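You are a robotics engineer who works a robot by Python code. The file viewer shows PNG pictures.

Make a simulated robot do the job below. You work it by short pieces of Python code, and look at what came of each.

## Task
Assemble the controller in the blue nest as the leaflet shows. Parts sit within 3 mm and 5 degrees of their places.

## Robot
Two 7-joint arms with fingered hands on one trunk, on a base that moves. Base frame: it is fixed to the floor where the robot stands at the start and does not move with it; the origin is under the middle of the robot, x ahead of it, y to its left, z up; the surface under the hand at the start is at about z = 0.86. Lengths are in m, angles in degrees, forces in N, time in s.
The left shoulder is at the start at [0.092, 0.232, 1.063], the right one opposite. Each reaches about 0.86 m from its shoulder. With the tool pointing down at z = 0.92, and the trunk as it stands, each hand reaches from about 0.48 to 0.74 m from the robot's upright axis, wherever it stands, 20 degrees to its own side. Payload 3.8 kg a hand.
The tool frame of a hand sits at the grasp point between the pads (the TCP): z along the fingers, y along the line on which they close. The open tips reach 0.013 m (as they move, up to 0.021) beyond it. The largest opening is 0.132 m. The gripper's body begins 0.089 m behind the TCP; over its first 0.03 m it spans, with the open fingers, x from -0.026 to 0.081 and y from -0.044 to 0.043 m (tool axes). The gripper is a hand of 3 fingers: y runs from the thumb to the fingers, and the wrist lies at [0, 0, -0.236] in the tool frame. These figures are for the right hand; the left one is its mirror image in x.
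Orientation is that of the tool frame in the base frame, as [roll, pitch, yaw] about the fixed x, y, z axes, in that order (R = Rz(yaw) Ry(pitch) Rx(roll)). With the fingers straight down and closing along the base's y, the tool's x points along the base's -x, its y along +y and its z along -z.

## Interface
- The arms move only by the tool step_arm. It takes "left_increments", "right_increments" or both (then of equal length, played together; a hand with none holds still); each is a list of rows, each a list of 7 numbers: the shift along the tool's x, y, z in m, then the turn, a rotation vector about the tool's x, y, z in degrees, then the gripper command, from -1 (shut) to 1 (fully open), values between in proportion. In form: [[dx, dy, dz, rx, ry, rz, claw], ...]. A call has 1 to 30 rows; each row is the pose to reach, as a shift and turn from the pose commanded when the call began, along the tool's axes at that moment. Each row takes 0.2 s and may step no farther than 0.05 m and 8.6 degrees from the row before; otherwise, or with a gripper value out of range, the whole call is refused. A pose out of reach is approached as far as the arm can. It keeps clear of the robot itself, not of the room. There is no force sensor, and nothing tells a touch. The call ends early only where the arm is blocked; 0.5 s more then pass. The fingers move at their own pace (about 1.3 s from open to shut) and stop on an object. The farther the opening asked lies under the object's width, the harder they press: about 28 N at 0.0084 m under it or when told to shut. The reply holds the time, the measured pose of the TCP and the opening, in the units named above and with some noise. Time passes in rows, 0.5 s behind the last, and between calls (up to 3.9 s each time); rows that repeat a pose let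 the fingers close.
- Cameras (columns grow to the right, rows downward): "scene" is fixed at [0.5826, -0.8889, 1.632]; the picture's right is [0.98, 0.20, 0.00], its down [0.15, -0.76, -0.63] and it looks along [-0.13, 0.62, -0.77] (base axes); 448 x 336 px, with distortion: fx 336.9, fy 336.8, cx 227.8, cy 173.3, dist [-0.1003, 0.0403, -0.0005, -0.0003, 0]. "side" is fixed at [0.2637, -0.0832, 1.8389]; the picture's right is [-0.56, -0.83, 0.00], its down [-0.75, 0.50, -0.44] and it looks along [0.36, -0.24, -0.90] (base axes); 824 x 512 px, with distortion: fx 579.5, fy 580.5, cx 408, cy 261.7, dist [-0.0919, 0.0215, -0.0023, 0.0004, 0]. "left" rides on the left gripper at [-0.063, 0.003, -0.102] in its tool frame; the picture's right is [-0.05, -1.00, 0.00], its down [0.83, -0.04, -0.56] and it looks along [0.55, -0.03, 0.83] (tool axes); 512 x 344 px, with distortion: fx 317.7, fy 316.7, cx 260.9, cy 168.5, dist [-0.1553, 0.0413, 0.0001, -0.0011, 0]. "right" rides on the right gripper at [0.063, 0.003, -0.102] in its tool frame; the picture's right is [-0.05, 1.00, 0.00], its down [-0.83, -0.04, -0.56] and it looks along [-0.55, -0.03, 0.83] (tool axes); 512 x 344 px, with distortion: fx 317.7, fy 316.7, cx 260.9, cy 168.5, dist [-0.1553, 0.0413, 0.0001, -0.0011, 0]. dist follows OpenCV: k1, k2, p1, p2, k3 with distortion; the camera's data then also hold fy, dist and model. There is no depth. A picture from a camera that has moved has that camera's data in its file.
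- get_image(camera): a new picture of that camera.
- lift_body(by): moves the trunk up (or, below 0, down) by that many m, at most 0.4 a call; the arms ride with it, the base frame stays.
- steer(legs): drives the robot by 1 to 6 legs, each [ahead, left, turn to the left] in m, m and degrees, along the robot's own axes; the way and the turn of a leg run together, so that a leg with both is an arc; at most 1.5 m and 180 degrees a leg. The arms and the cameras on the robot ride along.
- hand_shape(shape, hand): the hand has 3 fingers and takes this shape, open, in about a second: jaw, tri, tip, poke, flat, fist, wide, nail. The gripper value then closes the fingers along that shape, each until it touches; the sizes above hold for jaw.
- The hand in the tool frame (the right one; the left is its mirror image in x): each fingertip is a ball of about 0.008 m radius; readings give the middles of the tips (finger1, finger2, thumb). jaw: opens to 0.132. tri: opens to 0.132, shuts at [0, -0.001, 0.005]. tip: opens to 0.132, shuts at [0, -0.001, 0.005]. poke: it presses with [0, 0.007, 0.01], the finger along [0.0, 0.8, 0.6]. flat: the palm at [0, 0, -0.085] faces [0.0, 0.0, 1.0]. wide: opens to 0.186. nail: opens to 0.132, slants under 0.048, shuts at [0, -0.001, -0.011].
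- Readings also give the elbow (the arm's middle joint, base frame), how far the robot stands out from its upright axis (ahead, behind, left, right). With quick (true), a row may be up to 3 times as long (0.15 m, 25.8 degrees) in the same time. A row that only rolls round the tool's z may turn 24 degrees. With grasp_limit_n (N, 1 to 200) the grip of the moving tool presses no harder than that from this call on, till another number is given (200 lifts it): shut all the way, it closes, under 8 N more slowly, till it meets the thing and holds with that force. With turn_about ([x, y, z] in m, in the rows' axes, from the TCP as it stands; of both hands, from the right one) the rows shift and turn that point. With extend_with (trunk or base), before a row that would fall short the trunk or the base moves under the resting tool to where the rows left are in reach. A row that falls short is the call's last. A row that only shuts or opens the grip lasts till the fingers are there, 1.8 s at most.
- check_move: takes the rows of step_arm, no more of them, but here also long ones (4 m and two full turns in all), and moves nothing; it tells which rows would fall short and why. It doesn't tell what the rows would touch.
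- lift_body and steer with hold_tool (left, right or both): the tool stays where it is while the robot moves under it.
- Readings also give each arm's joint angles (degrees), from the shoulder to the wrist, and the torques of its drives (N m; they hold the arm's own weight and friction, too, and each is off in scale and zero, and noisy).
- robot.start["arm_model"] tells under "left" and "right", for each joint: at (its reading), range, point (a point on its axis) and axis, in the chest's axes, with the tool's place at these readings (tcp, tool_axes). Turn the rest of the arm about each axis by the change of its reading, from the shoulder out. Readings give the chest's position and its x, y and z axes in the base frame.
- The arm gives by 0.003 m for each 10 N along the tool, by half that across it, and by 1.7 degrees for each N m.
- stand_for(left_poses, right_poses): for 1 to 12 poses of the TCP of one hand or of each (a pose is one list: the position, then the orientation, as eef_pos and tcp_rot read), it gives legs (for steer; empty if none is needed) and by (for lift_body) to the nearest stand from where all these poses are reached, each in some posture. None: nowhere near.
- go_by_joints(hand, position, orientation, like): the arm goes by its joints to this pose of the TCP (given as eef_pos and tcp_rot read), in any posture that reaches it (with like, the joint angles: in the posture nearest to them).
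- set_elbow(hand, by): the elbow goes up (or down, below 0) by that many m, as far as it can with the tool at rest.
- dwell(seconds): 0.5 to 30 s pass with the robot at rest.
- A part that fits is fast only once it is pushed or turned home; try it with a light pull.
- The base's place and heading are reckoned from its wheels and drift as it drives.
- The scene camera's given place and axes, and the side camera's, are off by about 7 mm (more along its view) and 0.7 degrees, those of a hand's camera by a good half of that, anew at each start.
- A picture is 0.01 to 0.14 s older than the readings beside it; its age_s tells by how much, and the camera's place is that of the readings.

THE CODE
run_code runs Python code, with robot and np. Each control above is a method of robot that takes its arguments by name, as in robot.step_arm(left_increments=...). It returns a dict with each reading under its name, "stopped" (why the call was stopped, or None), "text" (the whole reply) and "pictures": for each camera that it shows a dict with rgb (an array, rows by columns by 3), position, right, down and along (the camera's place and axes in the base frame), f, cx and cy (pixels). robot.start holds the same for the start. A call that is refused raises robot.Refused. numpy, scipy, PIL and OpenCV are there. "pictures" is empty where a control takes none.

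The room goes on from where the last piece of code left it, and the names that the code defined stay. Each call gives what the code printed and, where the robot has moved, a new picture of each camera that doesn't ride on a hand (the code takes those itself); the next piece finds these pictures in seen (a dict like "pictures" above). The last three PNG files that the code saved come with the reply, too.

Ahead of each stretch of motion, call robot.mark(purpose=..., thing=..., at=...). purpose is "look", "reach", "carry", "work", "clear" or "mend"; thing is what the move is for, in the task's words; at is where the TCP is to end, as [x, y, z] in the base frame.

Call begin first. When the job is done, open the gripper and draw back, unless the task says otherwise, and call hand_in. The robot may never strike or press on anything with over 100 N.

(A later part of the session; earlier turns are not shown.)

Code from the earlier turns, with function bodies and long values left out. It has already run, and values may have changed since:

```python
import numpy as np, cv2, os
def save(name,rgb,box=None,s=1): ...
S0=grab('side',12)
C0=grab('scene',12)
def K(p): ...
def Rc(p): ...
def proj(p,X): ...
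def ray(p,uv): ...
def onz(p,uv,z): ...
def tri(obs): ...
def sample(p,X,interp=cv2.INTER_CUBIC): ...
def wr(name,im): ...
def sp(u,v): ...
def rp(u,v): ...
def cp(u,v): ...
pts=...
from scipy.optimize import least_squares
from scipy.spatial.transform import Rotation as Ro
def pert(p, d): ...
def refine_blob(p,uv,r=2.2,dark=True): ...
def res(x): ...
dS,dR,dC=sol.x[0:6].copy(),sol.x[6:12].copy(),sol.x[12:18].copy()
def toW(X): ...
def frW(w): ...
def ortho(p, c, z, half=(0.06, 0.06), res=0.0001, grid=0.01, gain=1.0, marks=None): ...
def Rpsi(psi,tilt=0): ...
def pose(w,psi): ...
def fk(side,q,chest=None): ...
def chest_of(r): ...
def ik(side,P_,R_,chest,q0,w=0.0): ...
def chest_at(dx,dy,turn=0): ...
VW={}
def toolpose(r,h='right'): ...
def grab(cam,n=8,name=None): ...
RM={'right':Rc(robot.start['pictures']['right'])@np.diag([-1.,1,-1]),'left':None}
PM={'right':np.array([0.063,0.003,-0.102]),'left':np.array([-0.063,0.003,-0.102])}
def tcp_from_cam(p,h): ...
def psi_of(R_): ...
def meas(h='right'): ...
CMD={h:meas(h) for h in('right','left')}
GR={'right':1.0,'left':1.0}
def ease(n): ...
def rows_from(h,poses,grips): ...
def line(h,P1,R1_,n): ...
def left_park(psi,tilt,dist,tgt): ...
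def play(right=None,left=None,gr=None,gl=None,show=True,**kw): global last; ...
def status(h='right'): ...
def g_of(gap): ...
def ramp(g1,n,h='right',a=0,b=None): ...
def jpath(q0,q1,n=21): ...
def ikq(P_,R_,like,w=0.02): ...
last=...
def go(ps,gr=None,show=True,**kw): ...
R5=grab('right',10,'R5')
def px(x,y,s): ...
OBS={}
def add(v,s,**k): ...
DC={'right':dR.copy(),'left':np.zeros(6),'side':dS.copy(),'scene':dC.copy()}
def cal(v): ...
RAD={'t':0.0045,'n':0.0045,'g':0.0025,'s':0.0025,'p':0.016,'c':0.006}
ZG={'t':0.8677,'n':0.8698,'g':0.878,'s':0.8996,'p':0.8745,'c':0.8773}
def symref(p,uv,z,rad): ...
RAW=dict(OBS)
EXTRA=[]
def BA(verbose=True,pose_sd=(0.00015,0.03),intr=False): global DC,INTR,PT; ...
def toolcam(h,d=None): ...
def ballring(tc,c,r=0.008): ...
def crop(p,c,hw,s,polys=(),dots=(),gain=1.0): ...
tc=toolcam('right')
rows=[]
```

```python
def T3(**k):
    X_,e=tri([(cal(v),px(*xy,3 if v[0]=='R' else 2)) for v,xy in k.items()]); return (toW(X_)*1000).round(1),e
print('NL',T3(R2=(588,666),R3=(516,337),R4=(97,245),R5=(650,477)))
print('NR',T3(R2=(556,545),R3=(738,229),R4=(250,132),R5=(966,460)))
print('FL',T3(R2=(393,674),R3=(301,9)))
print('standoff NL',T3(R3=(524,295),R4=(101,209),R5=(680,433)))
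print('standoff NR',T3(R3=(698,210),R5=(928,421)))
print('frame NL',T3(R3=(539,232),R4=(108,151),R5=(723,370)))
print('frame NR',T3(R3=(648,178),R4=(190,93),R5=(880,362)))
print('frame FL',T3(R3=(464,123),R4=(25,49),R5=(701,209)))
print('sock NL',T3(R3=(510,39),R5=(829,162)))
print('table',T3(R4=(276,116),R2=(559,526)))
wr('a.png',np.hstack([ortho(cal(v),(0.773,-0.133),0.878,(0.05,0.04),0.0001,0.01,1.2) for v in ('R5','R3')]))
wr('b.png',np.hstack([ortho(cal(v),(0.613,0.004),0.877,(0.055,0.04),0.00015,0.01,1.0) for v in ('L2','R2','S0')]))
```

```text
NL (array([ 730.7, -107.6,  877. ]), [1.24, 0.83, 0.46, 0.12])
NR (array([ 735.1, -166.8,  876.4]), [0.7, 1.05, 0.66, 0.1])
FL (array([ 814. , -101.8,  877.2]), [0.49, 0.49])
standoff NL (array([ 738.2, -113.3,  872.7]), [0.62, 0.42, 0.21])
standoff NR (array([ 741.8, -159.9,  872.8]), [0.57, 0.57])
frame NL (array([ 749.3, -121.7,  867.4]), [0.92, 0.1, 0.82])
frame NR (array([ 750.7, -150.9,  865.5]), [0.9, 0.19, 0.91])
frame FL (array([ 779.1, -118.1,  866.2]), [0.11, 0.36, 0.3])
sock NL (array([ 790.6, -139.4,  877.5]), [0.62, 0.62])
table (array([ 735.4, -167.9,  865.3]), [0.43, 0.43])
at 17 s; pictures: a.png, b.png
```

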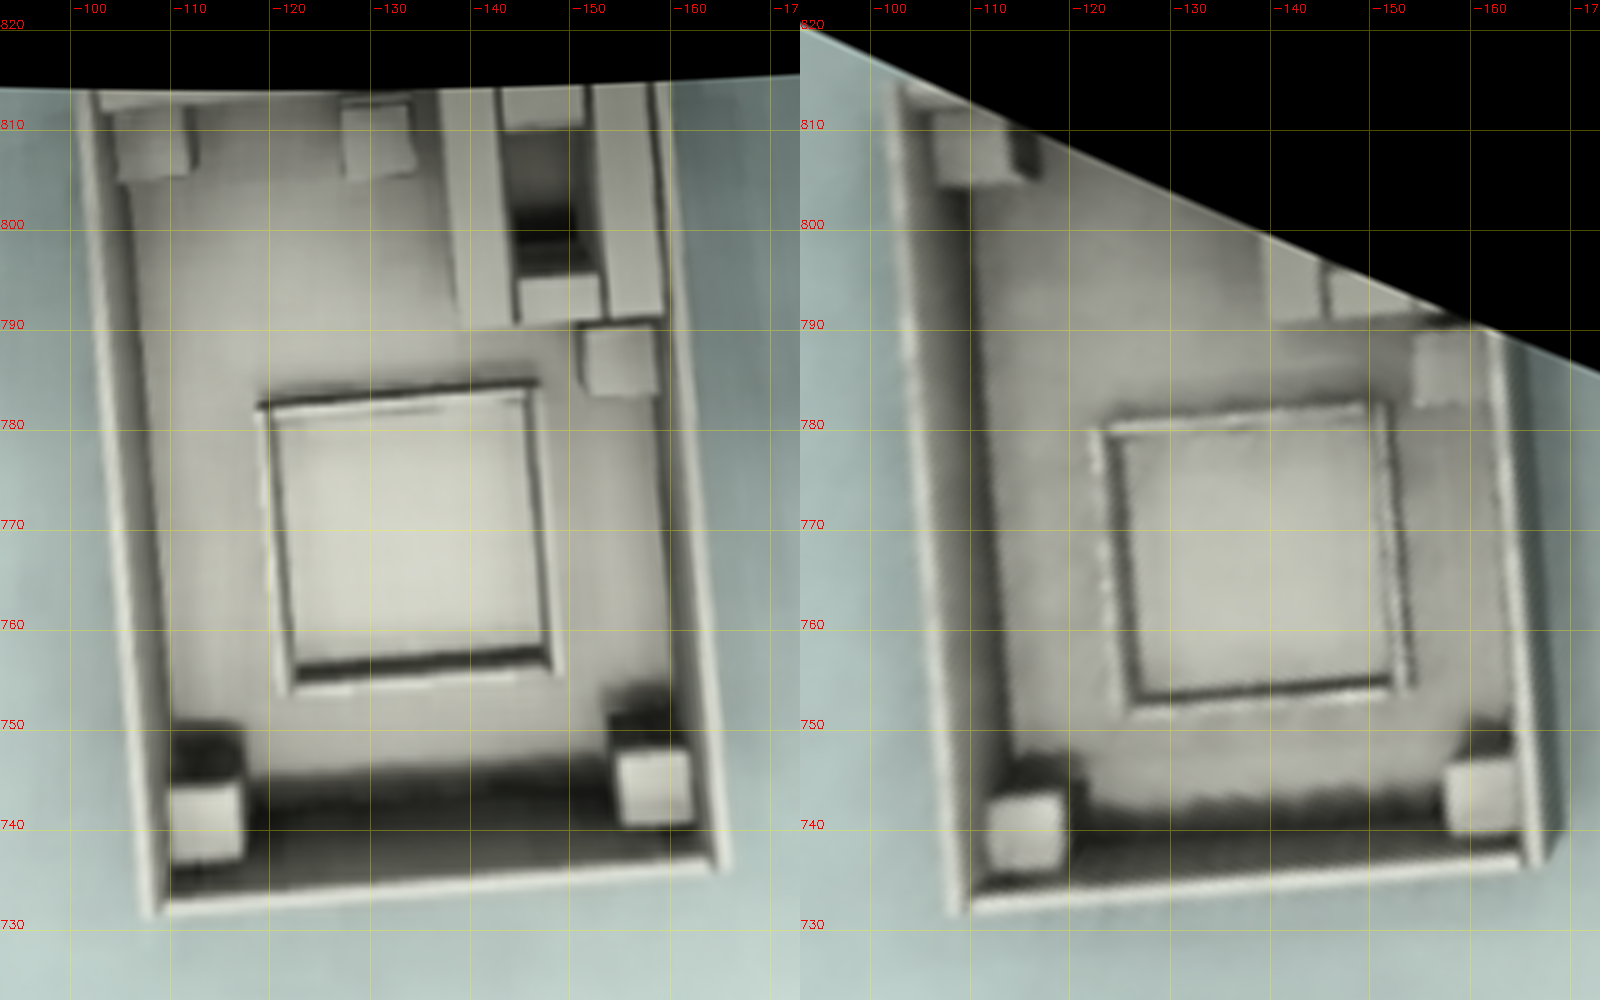

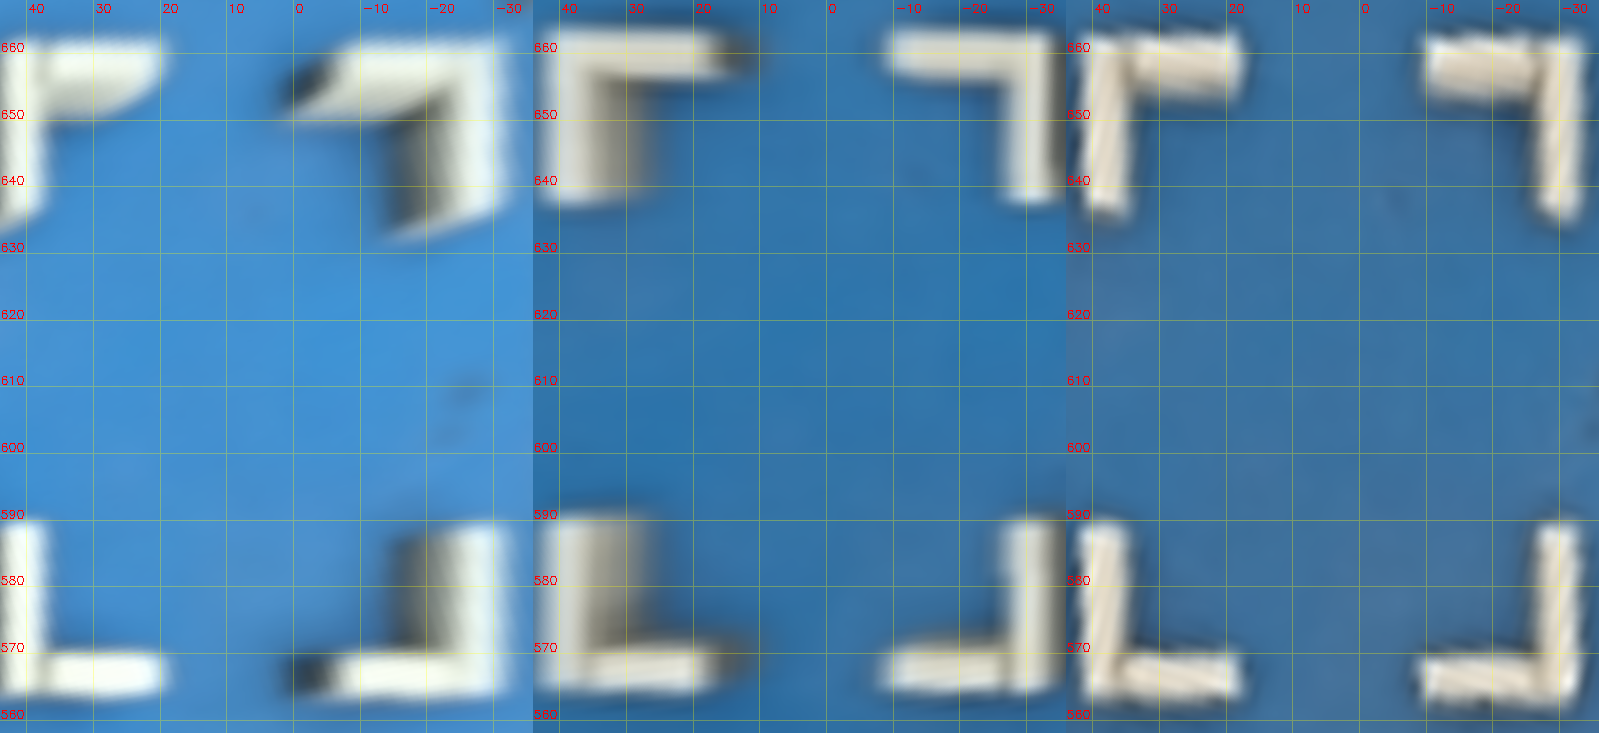

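```python
def offs(h='right'):
    P_,R_=meas(h); return P_-CMD[h][0], R_@CMD[h][1].T
def aim(w,psi,k=1.0):
    dp,dR_=offs(); rv=Ro.from_matrix(dR_).as_rotvec()*k
    R_=Rpsi(psi) if np.isscalar(psi) else psi
    return frW(w)-dp*k, Ro.from_rotvec(-rv).as_matrix()@R_
P1,R1_=aim((0.7746,-0.1338,0.879),184.3,0.7)
go(line('right',P1,R1_,5))
R6=grab('right',10,'R6'); save('a.png',R6['rgb'],None,3)
```

```text
t 18.2 TCP W [ 775.0368 -134.4423  880.7409] psi 183.96 | meas-cmd mm [-0.6119  0.0902  1.2769] rot [ 0.02 -0.13 -0.41]
  read-cam [ 0.2482 -0.5891 -0.9409] gap 0.0803 tips [[0.0121, 0.049, 0.0054], [-0.0128, 0.0488, 0.0051], [0.0001, -0.05, 0.0039]]
  q [116.9, 63.2, -76.0, 85.9, -82.0, 91.8, -39.0] tau [14.5, 5.02, 5.71, 0.77, -0.05, 0.1, 0.17] chest [0.2095, -0.0745, 1.0478]
at 18 s; pictures: scene, side, a.png
```

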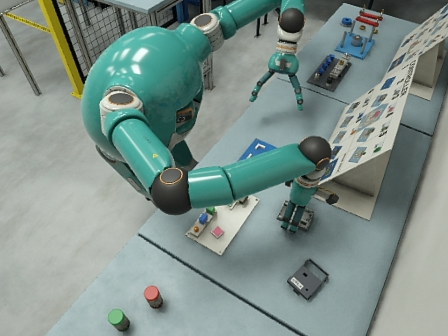

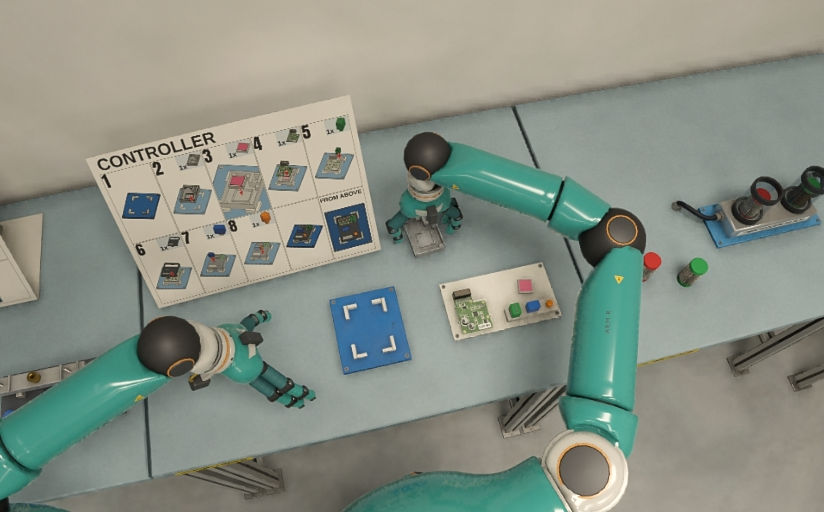

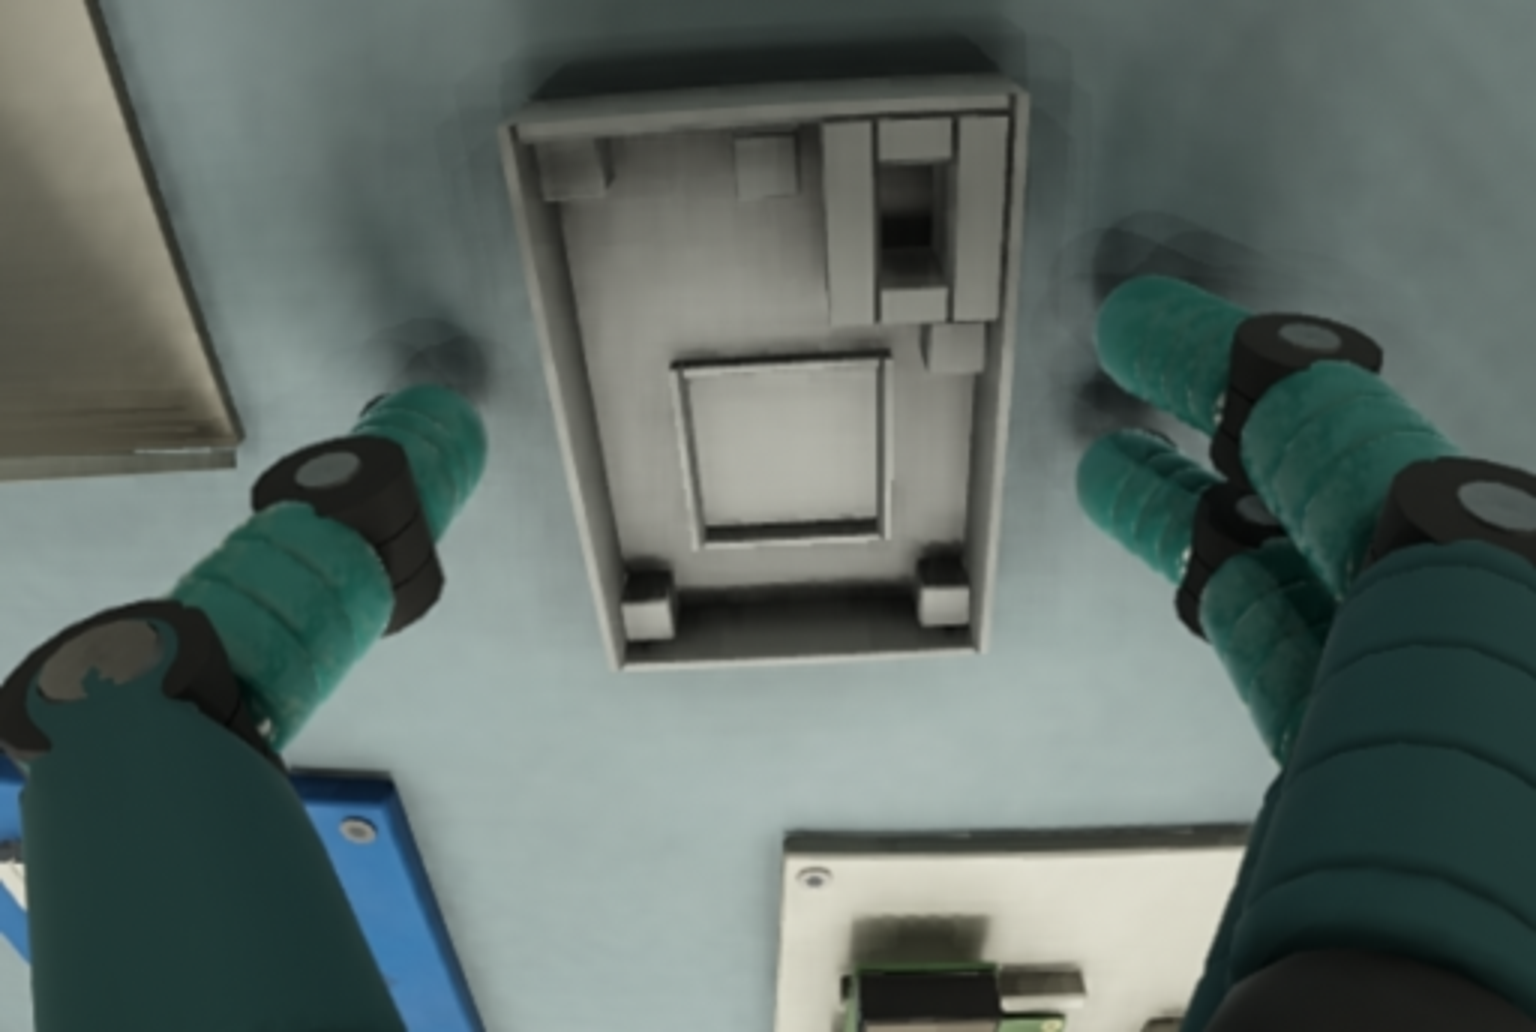

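```python
def edgepts(p,A,B,n=12,w=2.0,pol=0,ch=None,trim=0.12):
    # A,B world; pol +1: brighter to the left of A->B as the image normal n=(-ty,tx)
    from scipy.ndimage import map_coordinates
    im=np.asarray(p['rgb'],float); g=im.mean(2) if ch is None else im@np.array(ch,float)
    t=np.linspace(trim,1-trim,n); X_=A+(B-A)*t[:,None]; uv=proj(p,X_); T_=proj(p,X_+(B-A)*1e-3)-uv
    T_/=np.linalg.norm(T_,axis=1,keepdims=True); N=np.stack([-T_[:,1],T_[:,0]],-1); s=np.arange(-w-.5,w+.51,0.1); out=[]
    for c,tt,nn in zip(uv,T_,N):
        if not(3<c[0]<g.shape[1]-4 and 3<c[1]<g.shape[0]-4): continue
        q=c+s[:,None,None]*nn+np.array([-1.5,-.75,0,.75,1.5])[None,:,None]*tt
        pr=map_coordinates(g,[q[...,1],q[...,0]],order=3,mode='nearest').mean(1); d=pr[10:]-pr[:-10]
        d=np.abs(d) if pol==0 else d*pol; i=d.argmax()
        if 0<i<len(d)-1 and d[i]>3:
            o=0.5*(d[i-1]-d[i+1])/(d[i-1]-2*d[i]+d[i+1]-1e-9); out.append(c+(s[i+5]+0.1*o)*nn)
    return np.array(out).reshape(-1,2)
def segres(p,A,B,uv):
    if len(uv)==0: return np.zeros(0)
    d=ray(p,uv); n=np.cross(A-p['position'],B-p['position']); n/=np.linalg.norm(n); return d@n*p['f']
def fitmodel(model,x0,edges,views,prior=None,ws=(3,1.5),n=12,verbose=True,cams=None):
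    # model(x)-> dict name->(A,B); edges: dict view->list of (name,pol[,ch])
    x=np.array(x0,float); cams=cams or {v:cal(v) for v in edges}
    for w in ws:
        M=model(x); E=[(v,e[0],edgepts(cams[v],*M[e[0]],n=n,w=w,pol=e[1],ch=e[2] if len(e)>2 else None)) for v in edges for e in edges[v]]
        def f(y):
            M=model(y); r=[segres(cams[v],*M[k],uv)/0.3 for v,k,uv in E]
            if prior is not None: r.append((y-np.array(x0))/np.array(prior))
            return np.concatenate(r)
        s=least_squares(f,x,loss='soft_l1'); x=s.x
    M=model(x)
    if verbose: print('  '.join('%s.%s n%d %+.2f±%.2f'%(v,k,len(uv),segres(cams[v],*M[k],uv).mean(),segres(cams[v],*M[k],uv).std()) for v,k,uv in E if len(uv)))
    return x,E
def frame(u,v,z,a):  # mm, deg -> function local mm -> world
    c,s=np.cos(np.radians(a)),np.sin(np.radians(a))
    return lambda l: frW(np.array([u+c*l[0]-s*l[1],v+s*l[0]+c*l[1],z+l[2]])/1000)
def rect(F,name,cu,cv_,lu,lv,z):
    c=[F((cu+lu/2,cv_+lv/2,z)),F((cu+lu/2,cv_-lv/2,z)),F((cu-lu/2,cv_-lv/2,z)),F((cu-lu/2,cv_+lv/2,z))]
    # clockwise from above: pol +1 = brighter inside
    return {name+'F':(c[0],c[1]),name+'R':(c[1],c[2]),name+'N':(c[2],c[3]),name+'L':(c[3],c[0])}
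def overlay(v,M,c,hw,s,keys=None,E=None,gain=1.2):
    p=cal(v) if isinstance(v,str) else v
    polys=[proj(p,A+(B-A)*np.linspace(0,1,8)[:,None]) for k,(A,B) in M.items() if keys is None or k in keys]
    dots=[q for vv,k,uv in (E or []) if vv==v for q in uv]
    return crop(p,proj(p,c) if len(c)==3 else c,hw,s,polys,dots,gain)
def base_model(x):
    F=frame(*x[:4]); M=rect(F,'o',0,0,x[4],x[5],0); M.update(rect(F,'i',0,0,x[4]-2*x[6],x[5]-2*x[6],0)); return M
ed={'R6':[('oF',1),('oR',1),('iL',-1),('iR',-1),('iN',-1),('oL',1),('oN',1)],'R5':[('oR',1),('iL',-1),('iR',-1),('iN',-1),('oL',1),('oN',1)],'R3':[('oR',1),('iL',-1),('iN',-1)],'R4':[('oR',1),('iL',-1),('iN',-1)],'R2':[('oR',1),('iL',-1)]}
xb,E=fitmodel(base_model,[774.6,-133.8,877,4.3,83.5,59.5,1.7],ed,None); print(xb)
wr('a.png',overlay('R6',base_model(xb),(256,125),(105,115),6,E=E))
wr('b.png',ortho(cal('R6'),(0.7746,-0.1338),xb[2]/1000,(0.048,0.04),0.00008,0.01,1.3))
```

```text
R6.oF n12 +0.00±0.13  R6.oR n12 -0.05±0.17  R6.iL n12 -0.17±0.09  R6.iR n12 -0.36±0.08  R6.iN n12 -0.20±0.09  R6.oL n12 +0.16±0.10  R6.oN n12 -0.24±0.08  R5.oR n12 +1.18±0.13  R5.iL n12 -0.22±0.08  R5.iR n12 +0.95±0.15  R5.iN n12 +0.04±0.10  R5.oL n12 -0.03±0.08  R5.oN n12 +0.02±0.08  R3.oR n8 -0.85±0.03  R3.iL n12 +0.80±0.05  R3.iN n12 +0.57±0.06  R4.oR n4 -0.60±0.02  R4.iL n4 +0.57±0.05  R4.iN n12 +0.08±0.15  R2.oR n12 -0.18±0.08  R2.iL n12 -0.06±0.11
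[ 775.1558 -133.6562  877.7094    4.6474   83.9805   60.0298    1.5991]
at 18 s; pictures: a.png, b.png
```

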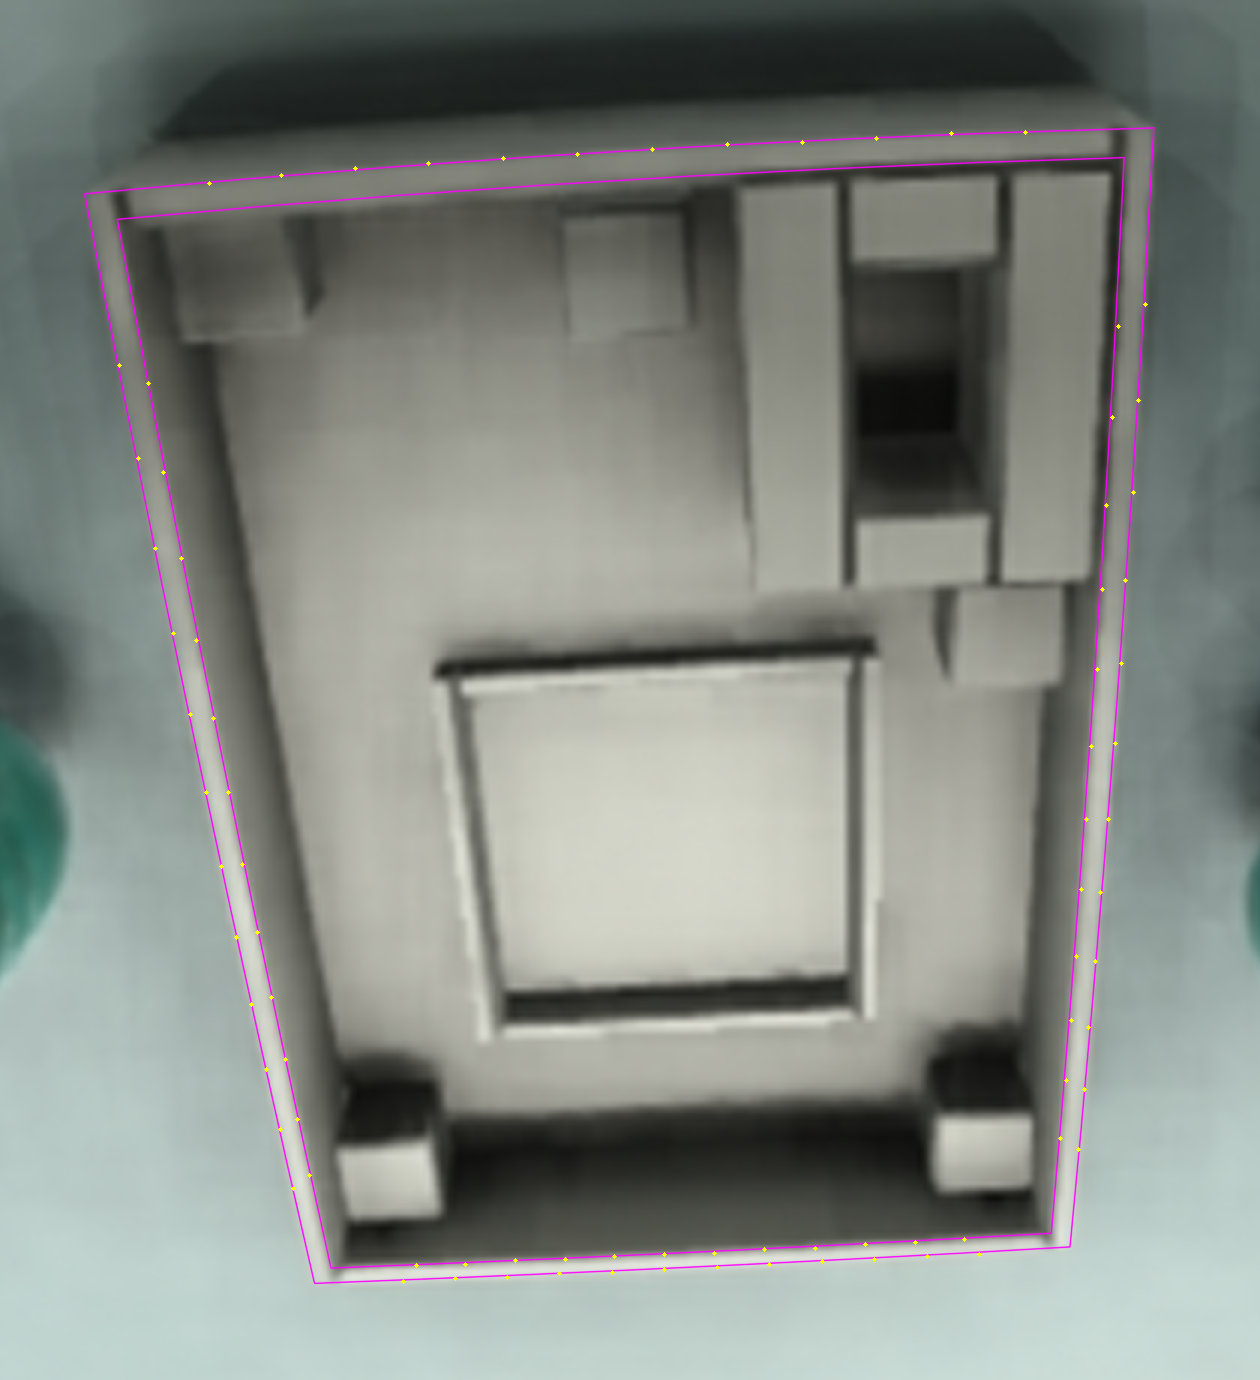

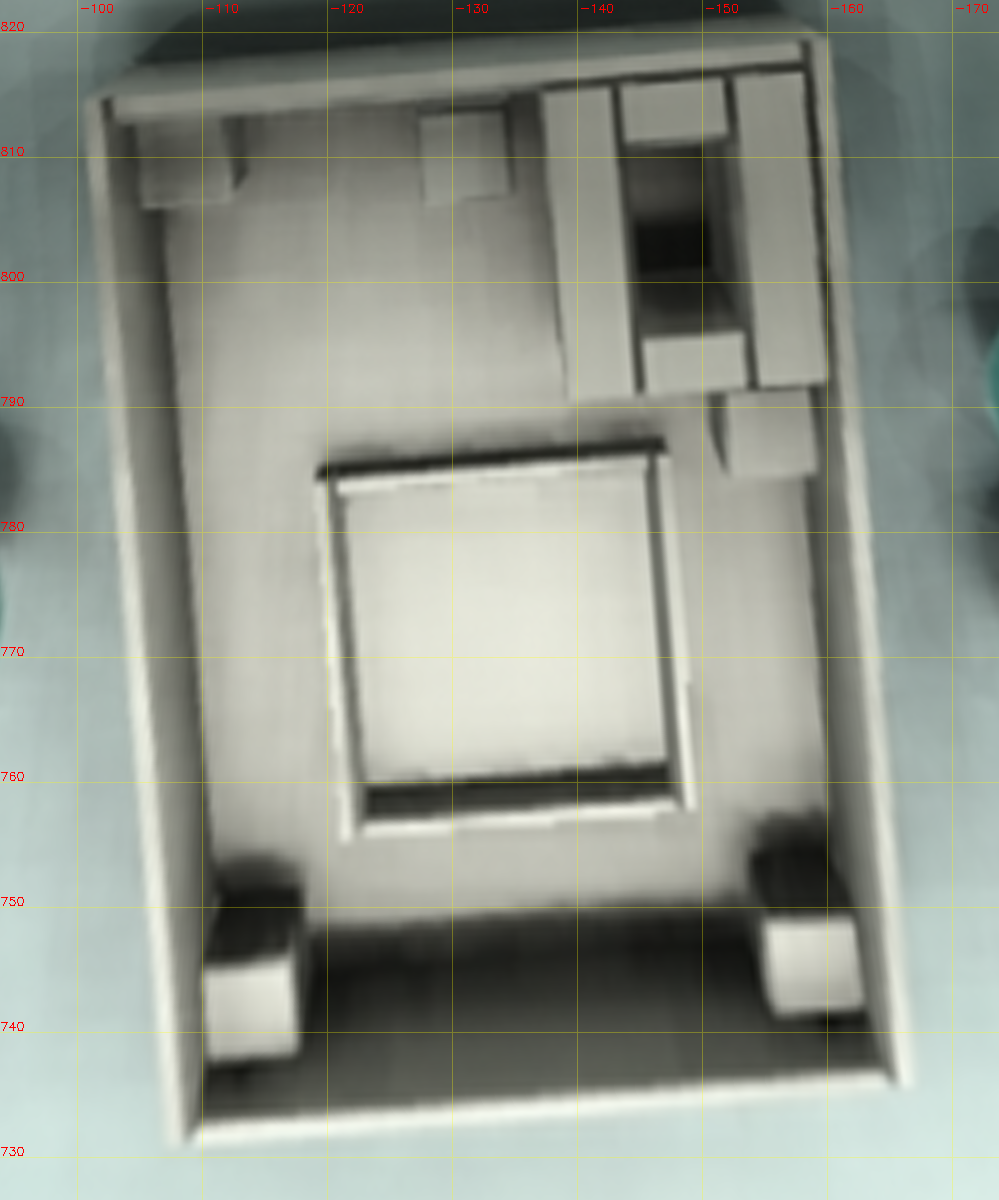

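```python
Fb=frame(*xb[:4])
def pocket_model(x):
    M=rect(Fb,'o',x[0],x[1],x[2],x[2],x[4]); M.update(rect(Fb,'i',x[0],x[1],x[3],x[3],x[4])); M.update(rect(Fb,'f',x[0],x[1],x[3],x[3],x[5])); return M
ed={v:[('oF',1),('iL',-1),('iR',-1),('iN',-1),('fN',1),('fL',1),('fR',1)] for v in('R6','R5')}; ed['R3']=[('oF',1),('iL',-1),('iN',-1),('fN',1),('fL',1)]
xp,E=fitmodel(pocket_model,[-9.5,-1,29.5,27.2,-9.5,-12.4],ed,None,ws=(2,1.2)); print(xp)
def sock_model(x):
    return rect(Fb,'i',x[0],x[1],x[2],x[3],x[4])
ed={v:[('iF',-1),('iN',-1),('iL',-1),('iR',-1)] for v in('R6','R5')}
xs,E2=fitmodel(sock_model,[27.2,-16.5,15.5,9,0],ed,None,ws=(2,1.2)); print(xs)
wr('a.png',overlay('R6',{**pocket_model(xp),**{'s'+k:v for k,v in sock_model(xs).items()}},(270,110),(75,85),8,E=E+E2))
def shift(dw,n=2,dpsi=0):
    P0,R0_=CMD['right']; return line('right',P0+frW(np.array(dw,float)/1000),Ro.from_euler('z',dpsi,degrees=True).as_matrix()@R0_,n)
ps=shift((0,0.6,-1.6),1,0.5)
go(ps*2,gr=[g_of(0.068),-1],grasp_limit_n=15)
R7=grab('right',10,'R7'); save('b.png',R7['rgb'],None,3)
```

```text
R6.oF n12 -0.26±0.10  R6.iR n12 -0.30±0.02  R6.iN n12 +0.01±0.13  R6.fN n12 -0.03±0.08  R6.fL n12 -0.03±0.14  R5.oF n12 +0.79±0.07  R5.iR n12 +0.55±0.10  R5.iN n12 -0.25±0.07  R5.fN n12 -0.17±0.08  R5.fL n12 -0.47±0.07  R3.oF n12 -0.09±0.06  R3.iL n12 +0.17±0.06  R3.iN n12 +0.15±0.03  R3.fN n12 +0.89±0.01  R3.fL n12 +0.57±0.05
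[-10.0813  -0.3403  31.78    27.7506  -8.7867 -13.4265]
R6.iF n9 -0.02±0.35  R6.iN n12 -0.08±0.06  R6.iL n12 +0.28±0.07  R6.iR n12 +0.39±0.24  R5.iF n3 +0.78±0.12  R5.iN n12 +0.10±0.06  R5.iL n12 -0.64±0.19  R5.iR n12 -0.60±0.16
[ 26.1989 -17.0552  16.2696   9.2538  -3.0552]
t 19.8 TCP W [ 775.7501 -133.8581  879.21  ] psi 184.44 | meas-cmd mm [0.1014 0.0744 1.346 ] rot [ 0.02 -0.15 -0.43]
  read-cam [-0.2133 -0.434  -2.51  ] gap 0.0551 tips [[0.0121, 0.0364, 0.0054], [-0.0122, 0.0353, 0.0044], [0.0002, -0.0366, 0.0039]]
  q [116.7, 63.0, -76.1, 85.7, -82.1, 91.6, -39.5] tau [14.84, 4.35, 5.75, 0.49, 0.01, 0.11, 0.12] chest [0.2095, -0.0745, 1.0478]
at 20 s; pictures: scene, side, a.png, b.png
```

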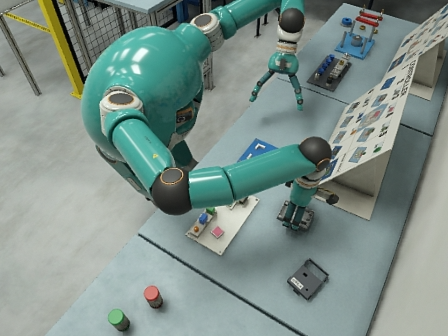

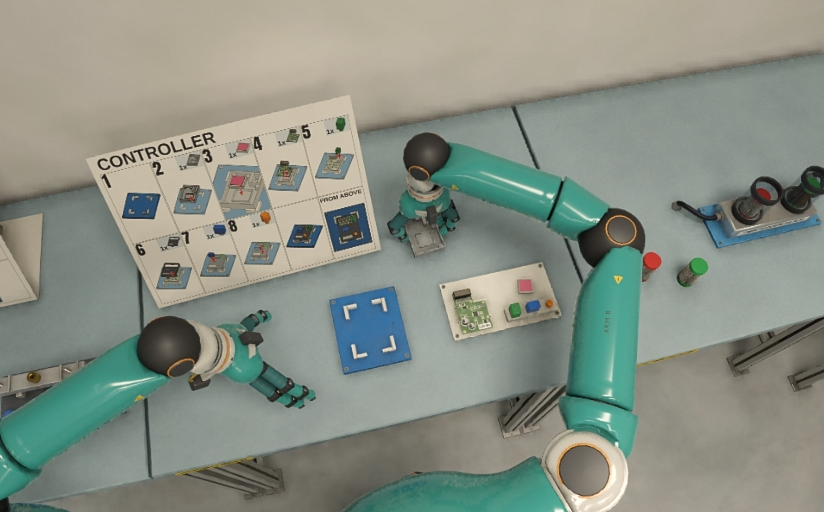

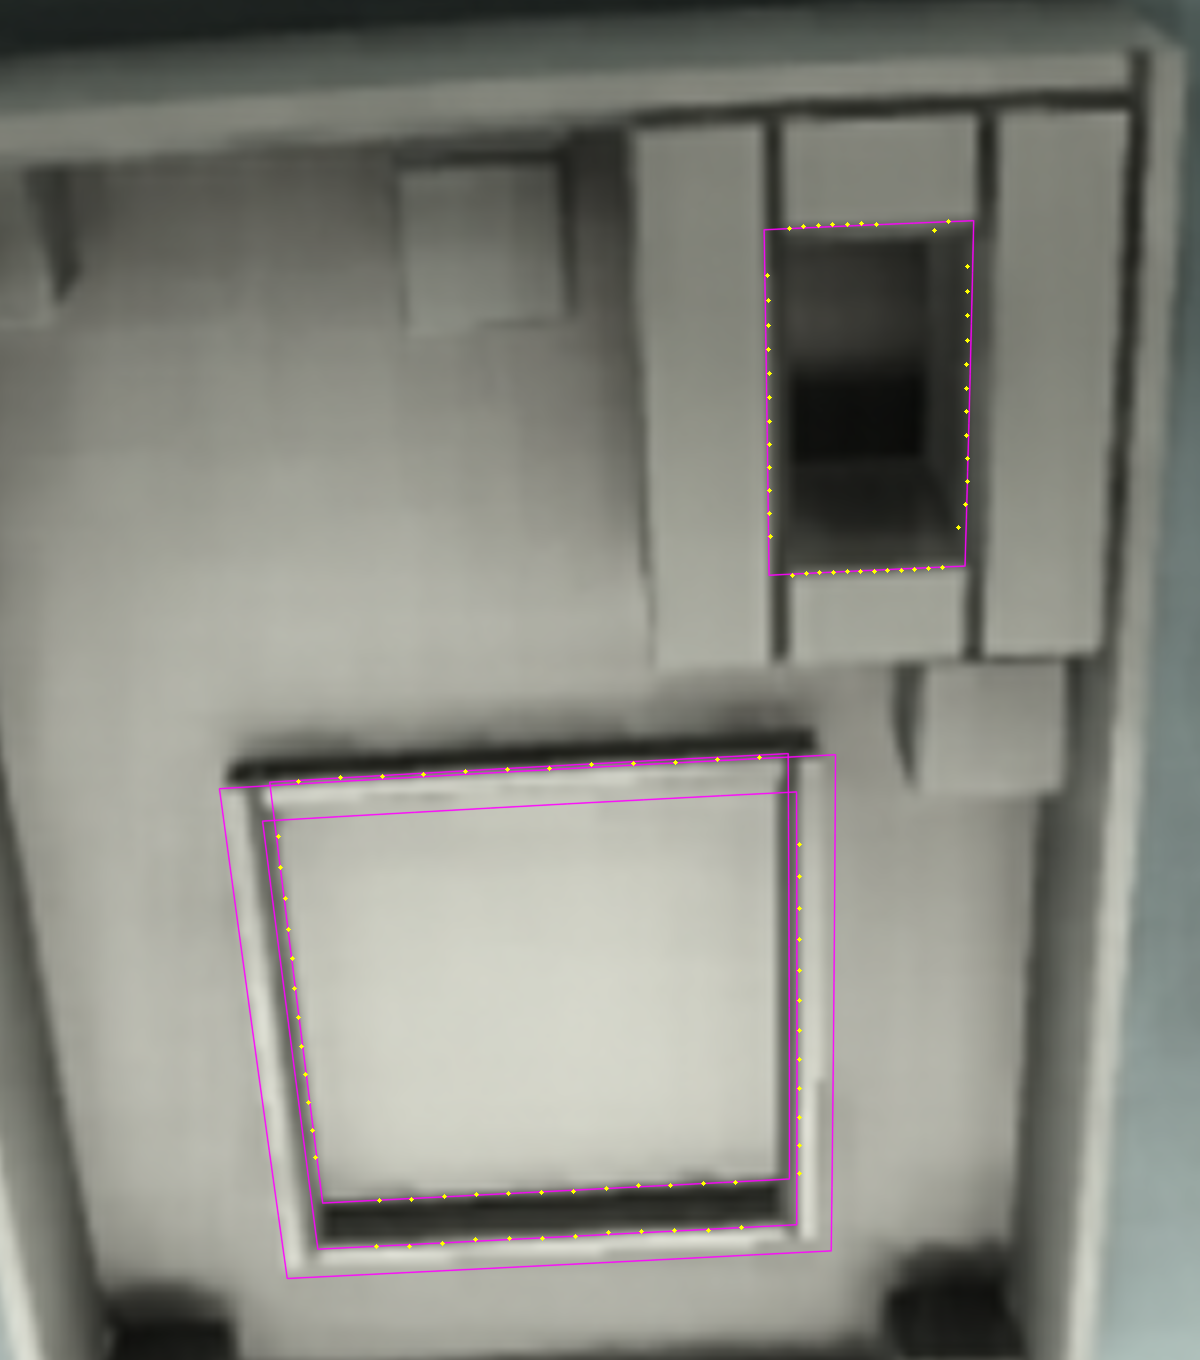

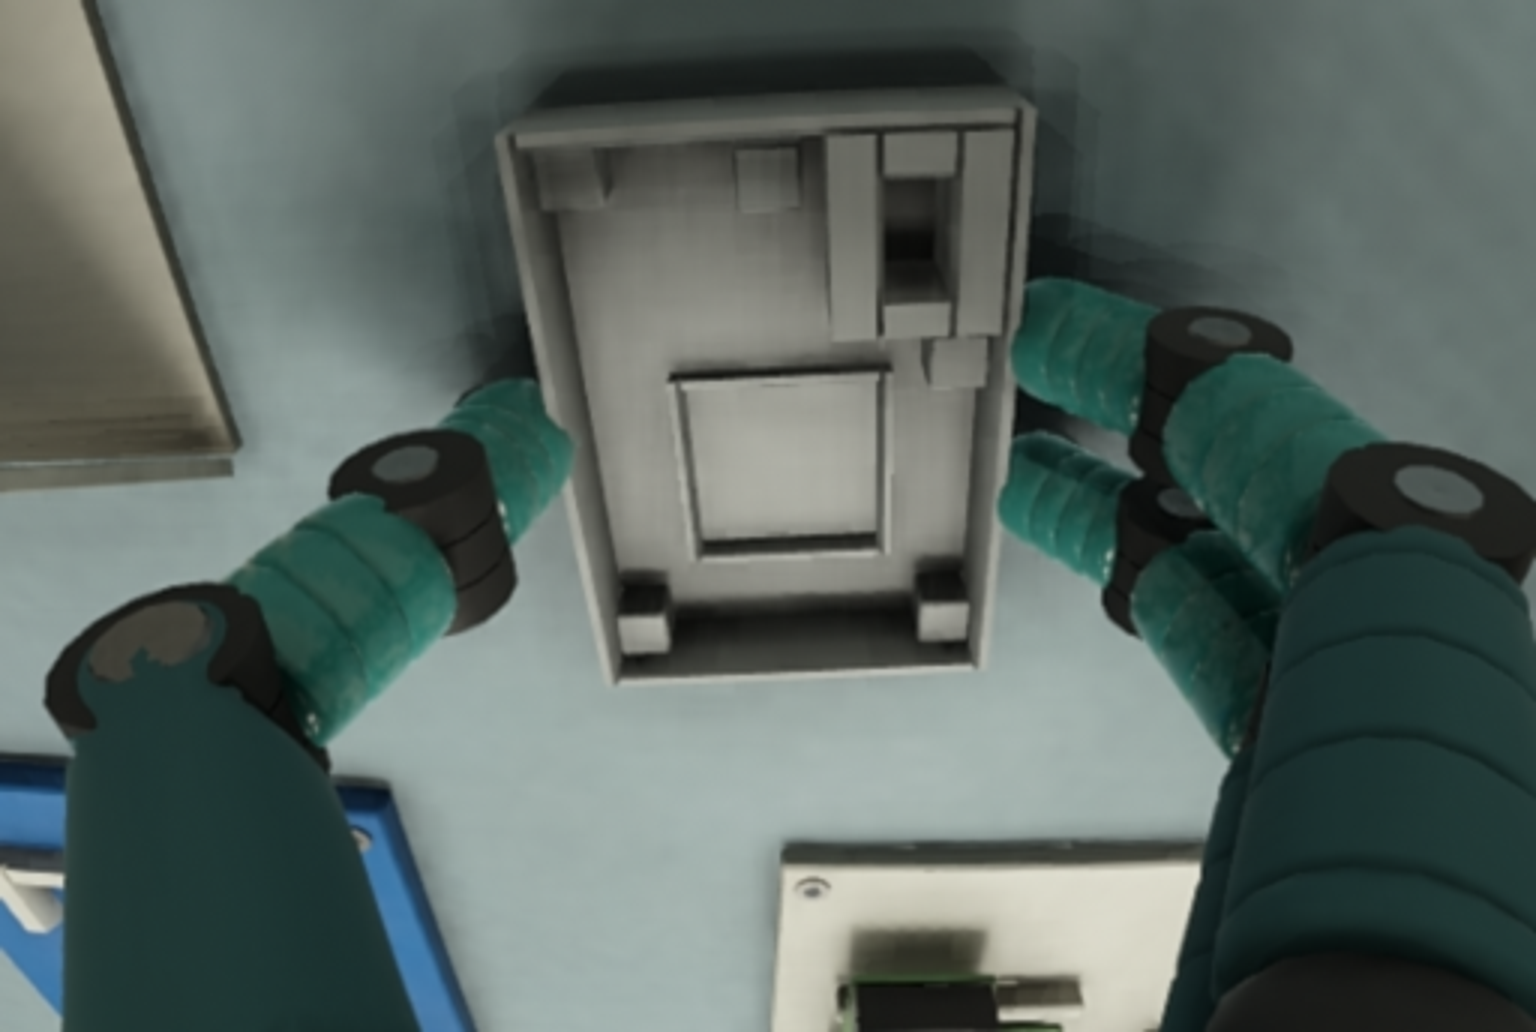

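```python
from scipy.interpolate import BSpline
def curve(ctrl,R1_,n,rot=(0.1,0.9),h='right',e=None):
    # ctrl: world control points after the present one; clamped quadratic B-spline, eased by arc length
    P0,R0_=CMD[h]; c=np.array([P0]+list(ctrl)); k=min(2,len(c)-1)
    kn=np.r_[[0]*k,np.linspace(0,1,len(c)-k+1),[1]*k]; d=BSpline(kn,c,k)(np.linspace(0,1,600))
    s=np.r_[0,np.cumsum(np.linalg.norm(np.diff(d,axis=0),axis=1))]; s/=s[-1]
    t=np.arange(1,n+1)/n; ee=0.2*t+0.8*t*t*(3-2*t) if e is None else e
    rv=Ro.from_matrix(R0_.T@R1_).as_rotvec(); out=[]
    for a,tt in zip(ee,t):
        b=np.clip((tt-rot[0])/(rot[1]-rot[0]),0,1); b=0.6*b+0.4*b*b*(3-2*b)
        out.append((np.array([np.interp(a,s,d[:,i]) for i in range(3)]),R0_@Ro.from_rotvec(rv*b).as_matrix()))
    return out
def W_(*a): return frW(np.array(a,float)/1000)
robot.mark(purpose='carry',thing='controller base',at=[float(a) for a in W_(613.7,4.2,886)])
ps=curve([W_(775.6,-133.9,925),W_(680,-90,935),W_(614.2,4,925),W_(614.2,4,903)],Rpsi(180),14,(0.2,0.85))
go(ps)
R8=grab('right',10,'R8'); L8=grab('left',8,'L8'); save('a.png',R8['rgb'],None,3); save('b.png',L8['rgb'][::-1,::-1],(130,100,380,300),4)
```

```text
t 23.1 TCP W [613.7301   3.8091 902.803 ] psi 180.21 | meas-cmd mm [-0.4699 -0.1909 -0.197 ] rot [-0.04  0.19  0.21]
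  read-cam [0.1627 0.0464 0.097 ] gap 0.0015 tips [[0.0116, 0.0083, 0.0048], [-0.0114, 0.0084, 0.0058], [-0.0009, -0.0107, 0.004]]
  q [125.7, 52.4, -76.3, 110.8, -76.1, 89.4, 2.0] tau [13.1, 2.88, 6.06, -0.16, -0.03, 0.12, 0.04] chest [0.2074, -0.0734, 1.0503]
at 23 s; pictures: scene, side, a.png, b.png
```

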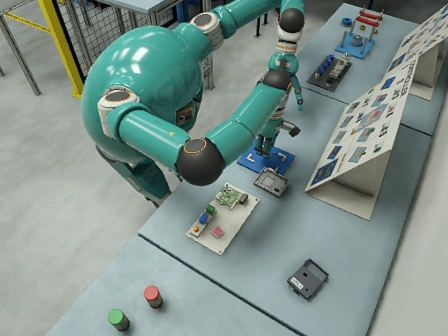

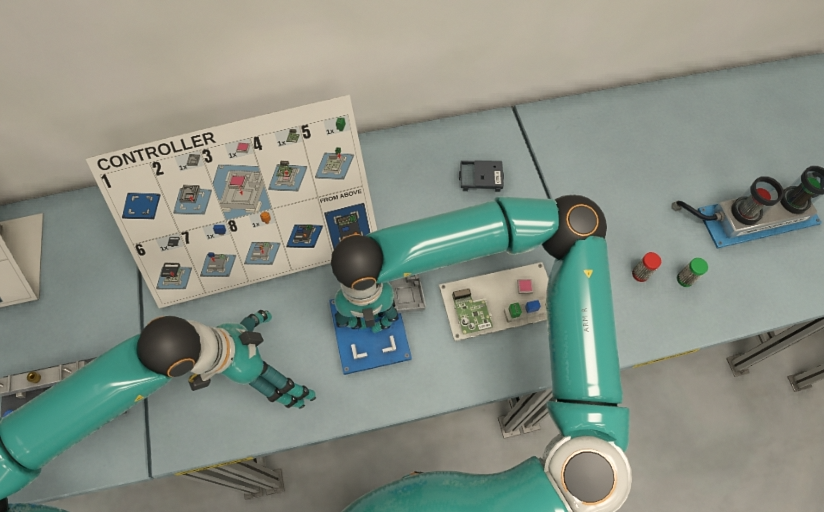

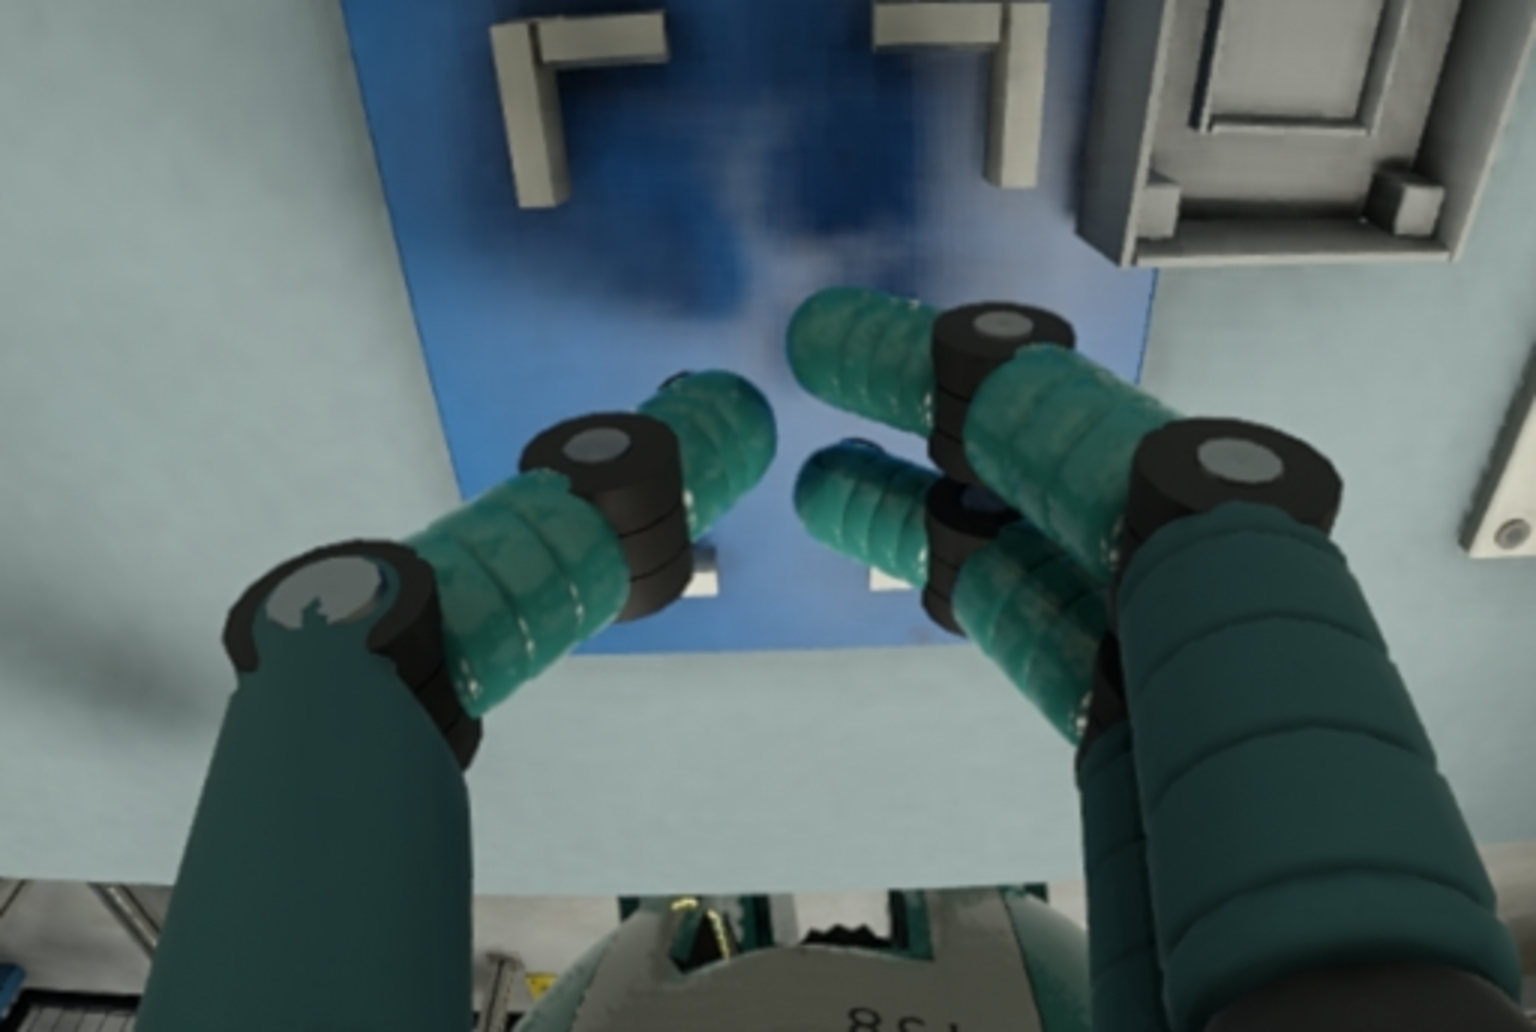

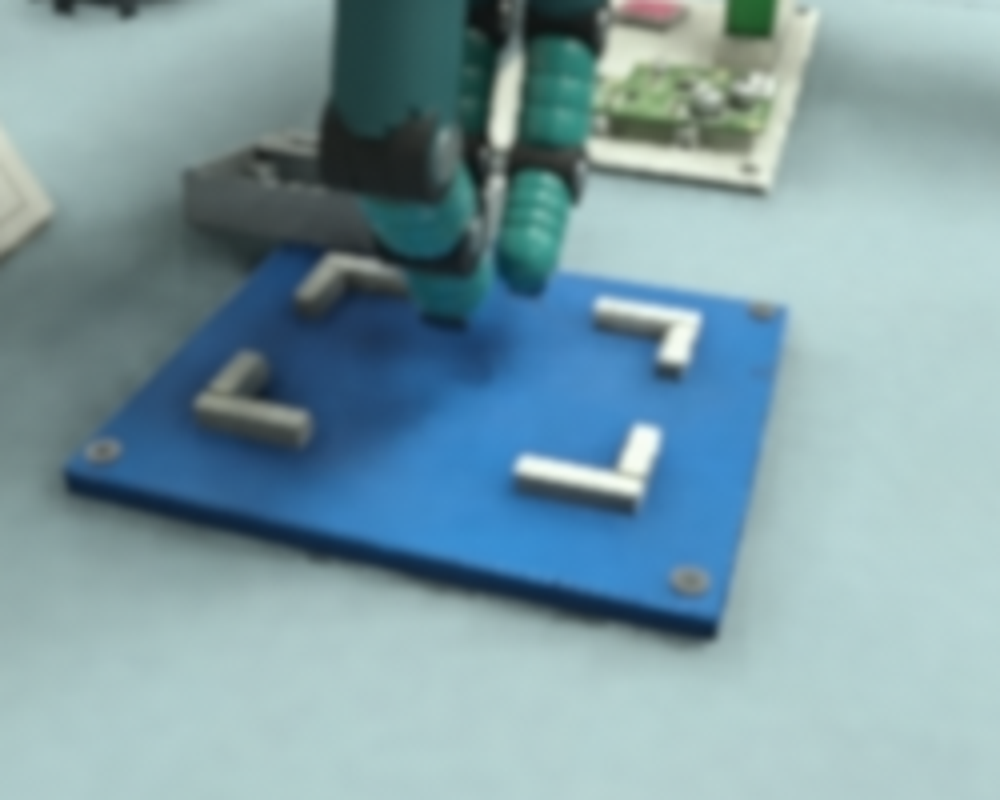

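```python
S8=grab('side',6,'S8');C8=grab('scene',6,'C8')
P_,R_=tcp_from_cam(R8,'right'); tips=np.array(last['right_fingertips'])@R_.T+P_
print(toW(tips))
pl=cal('L8')
im1=crop(pl,proj(pl,P_),(45,35),9,[ballring(pl,t) for t in tips],[proj(pl,t) for t in tips])[::-1,::-1]
tc=toolcam('right')
im2=crop(R8,proj(tc,np.array([0,0,0.005])),(45,45),7,[ballring(tc,t) for t in last['right_fingertips']],[proj(tc,t) for t in last['right_fingertips']],1.5)
wr('a.png',np.hstack([im1,im2]))
def frame6(u,v,z,a,ru,rv):
    Rm=Ro.from_euler('xyz',[ru,rv,a],degrees=True).as_matrix()
    return lambda l: frW((np.array([u,v,z])+Rm@np.array(l,float))/1000)
def base6(x):
    F=frame6(*x); M=rect(F,'o',0,0,84,60,0); M.update(rect(F,'i',0,0,80.8,56.8,0)); M.update(rect(F,'b',0,0,84,60,-14)); return M
def fitpts(F6,x0,obs):
    return least_squares(lambda x:np.concatenate([proj(cal(v),F6(*x)(l))-uv for v,l,uv in obs]),x0)
wr('b.png',np.hstack([crop(C8,(272,181),(30,25),12),crop(S8,(408,293),(30,25),12)]))
wr('c.png',crop(R8,(432,50),(80,50),8))
```

```text
[[ 0.6253 -0.0045  0.898 ]
 [ 0.6023 -0.0046  0.897 ]
 [ 0.6128  0.0145  0.8988]]
at 23 s; pictures: a.png, b.png, c.png
```

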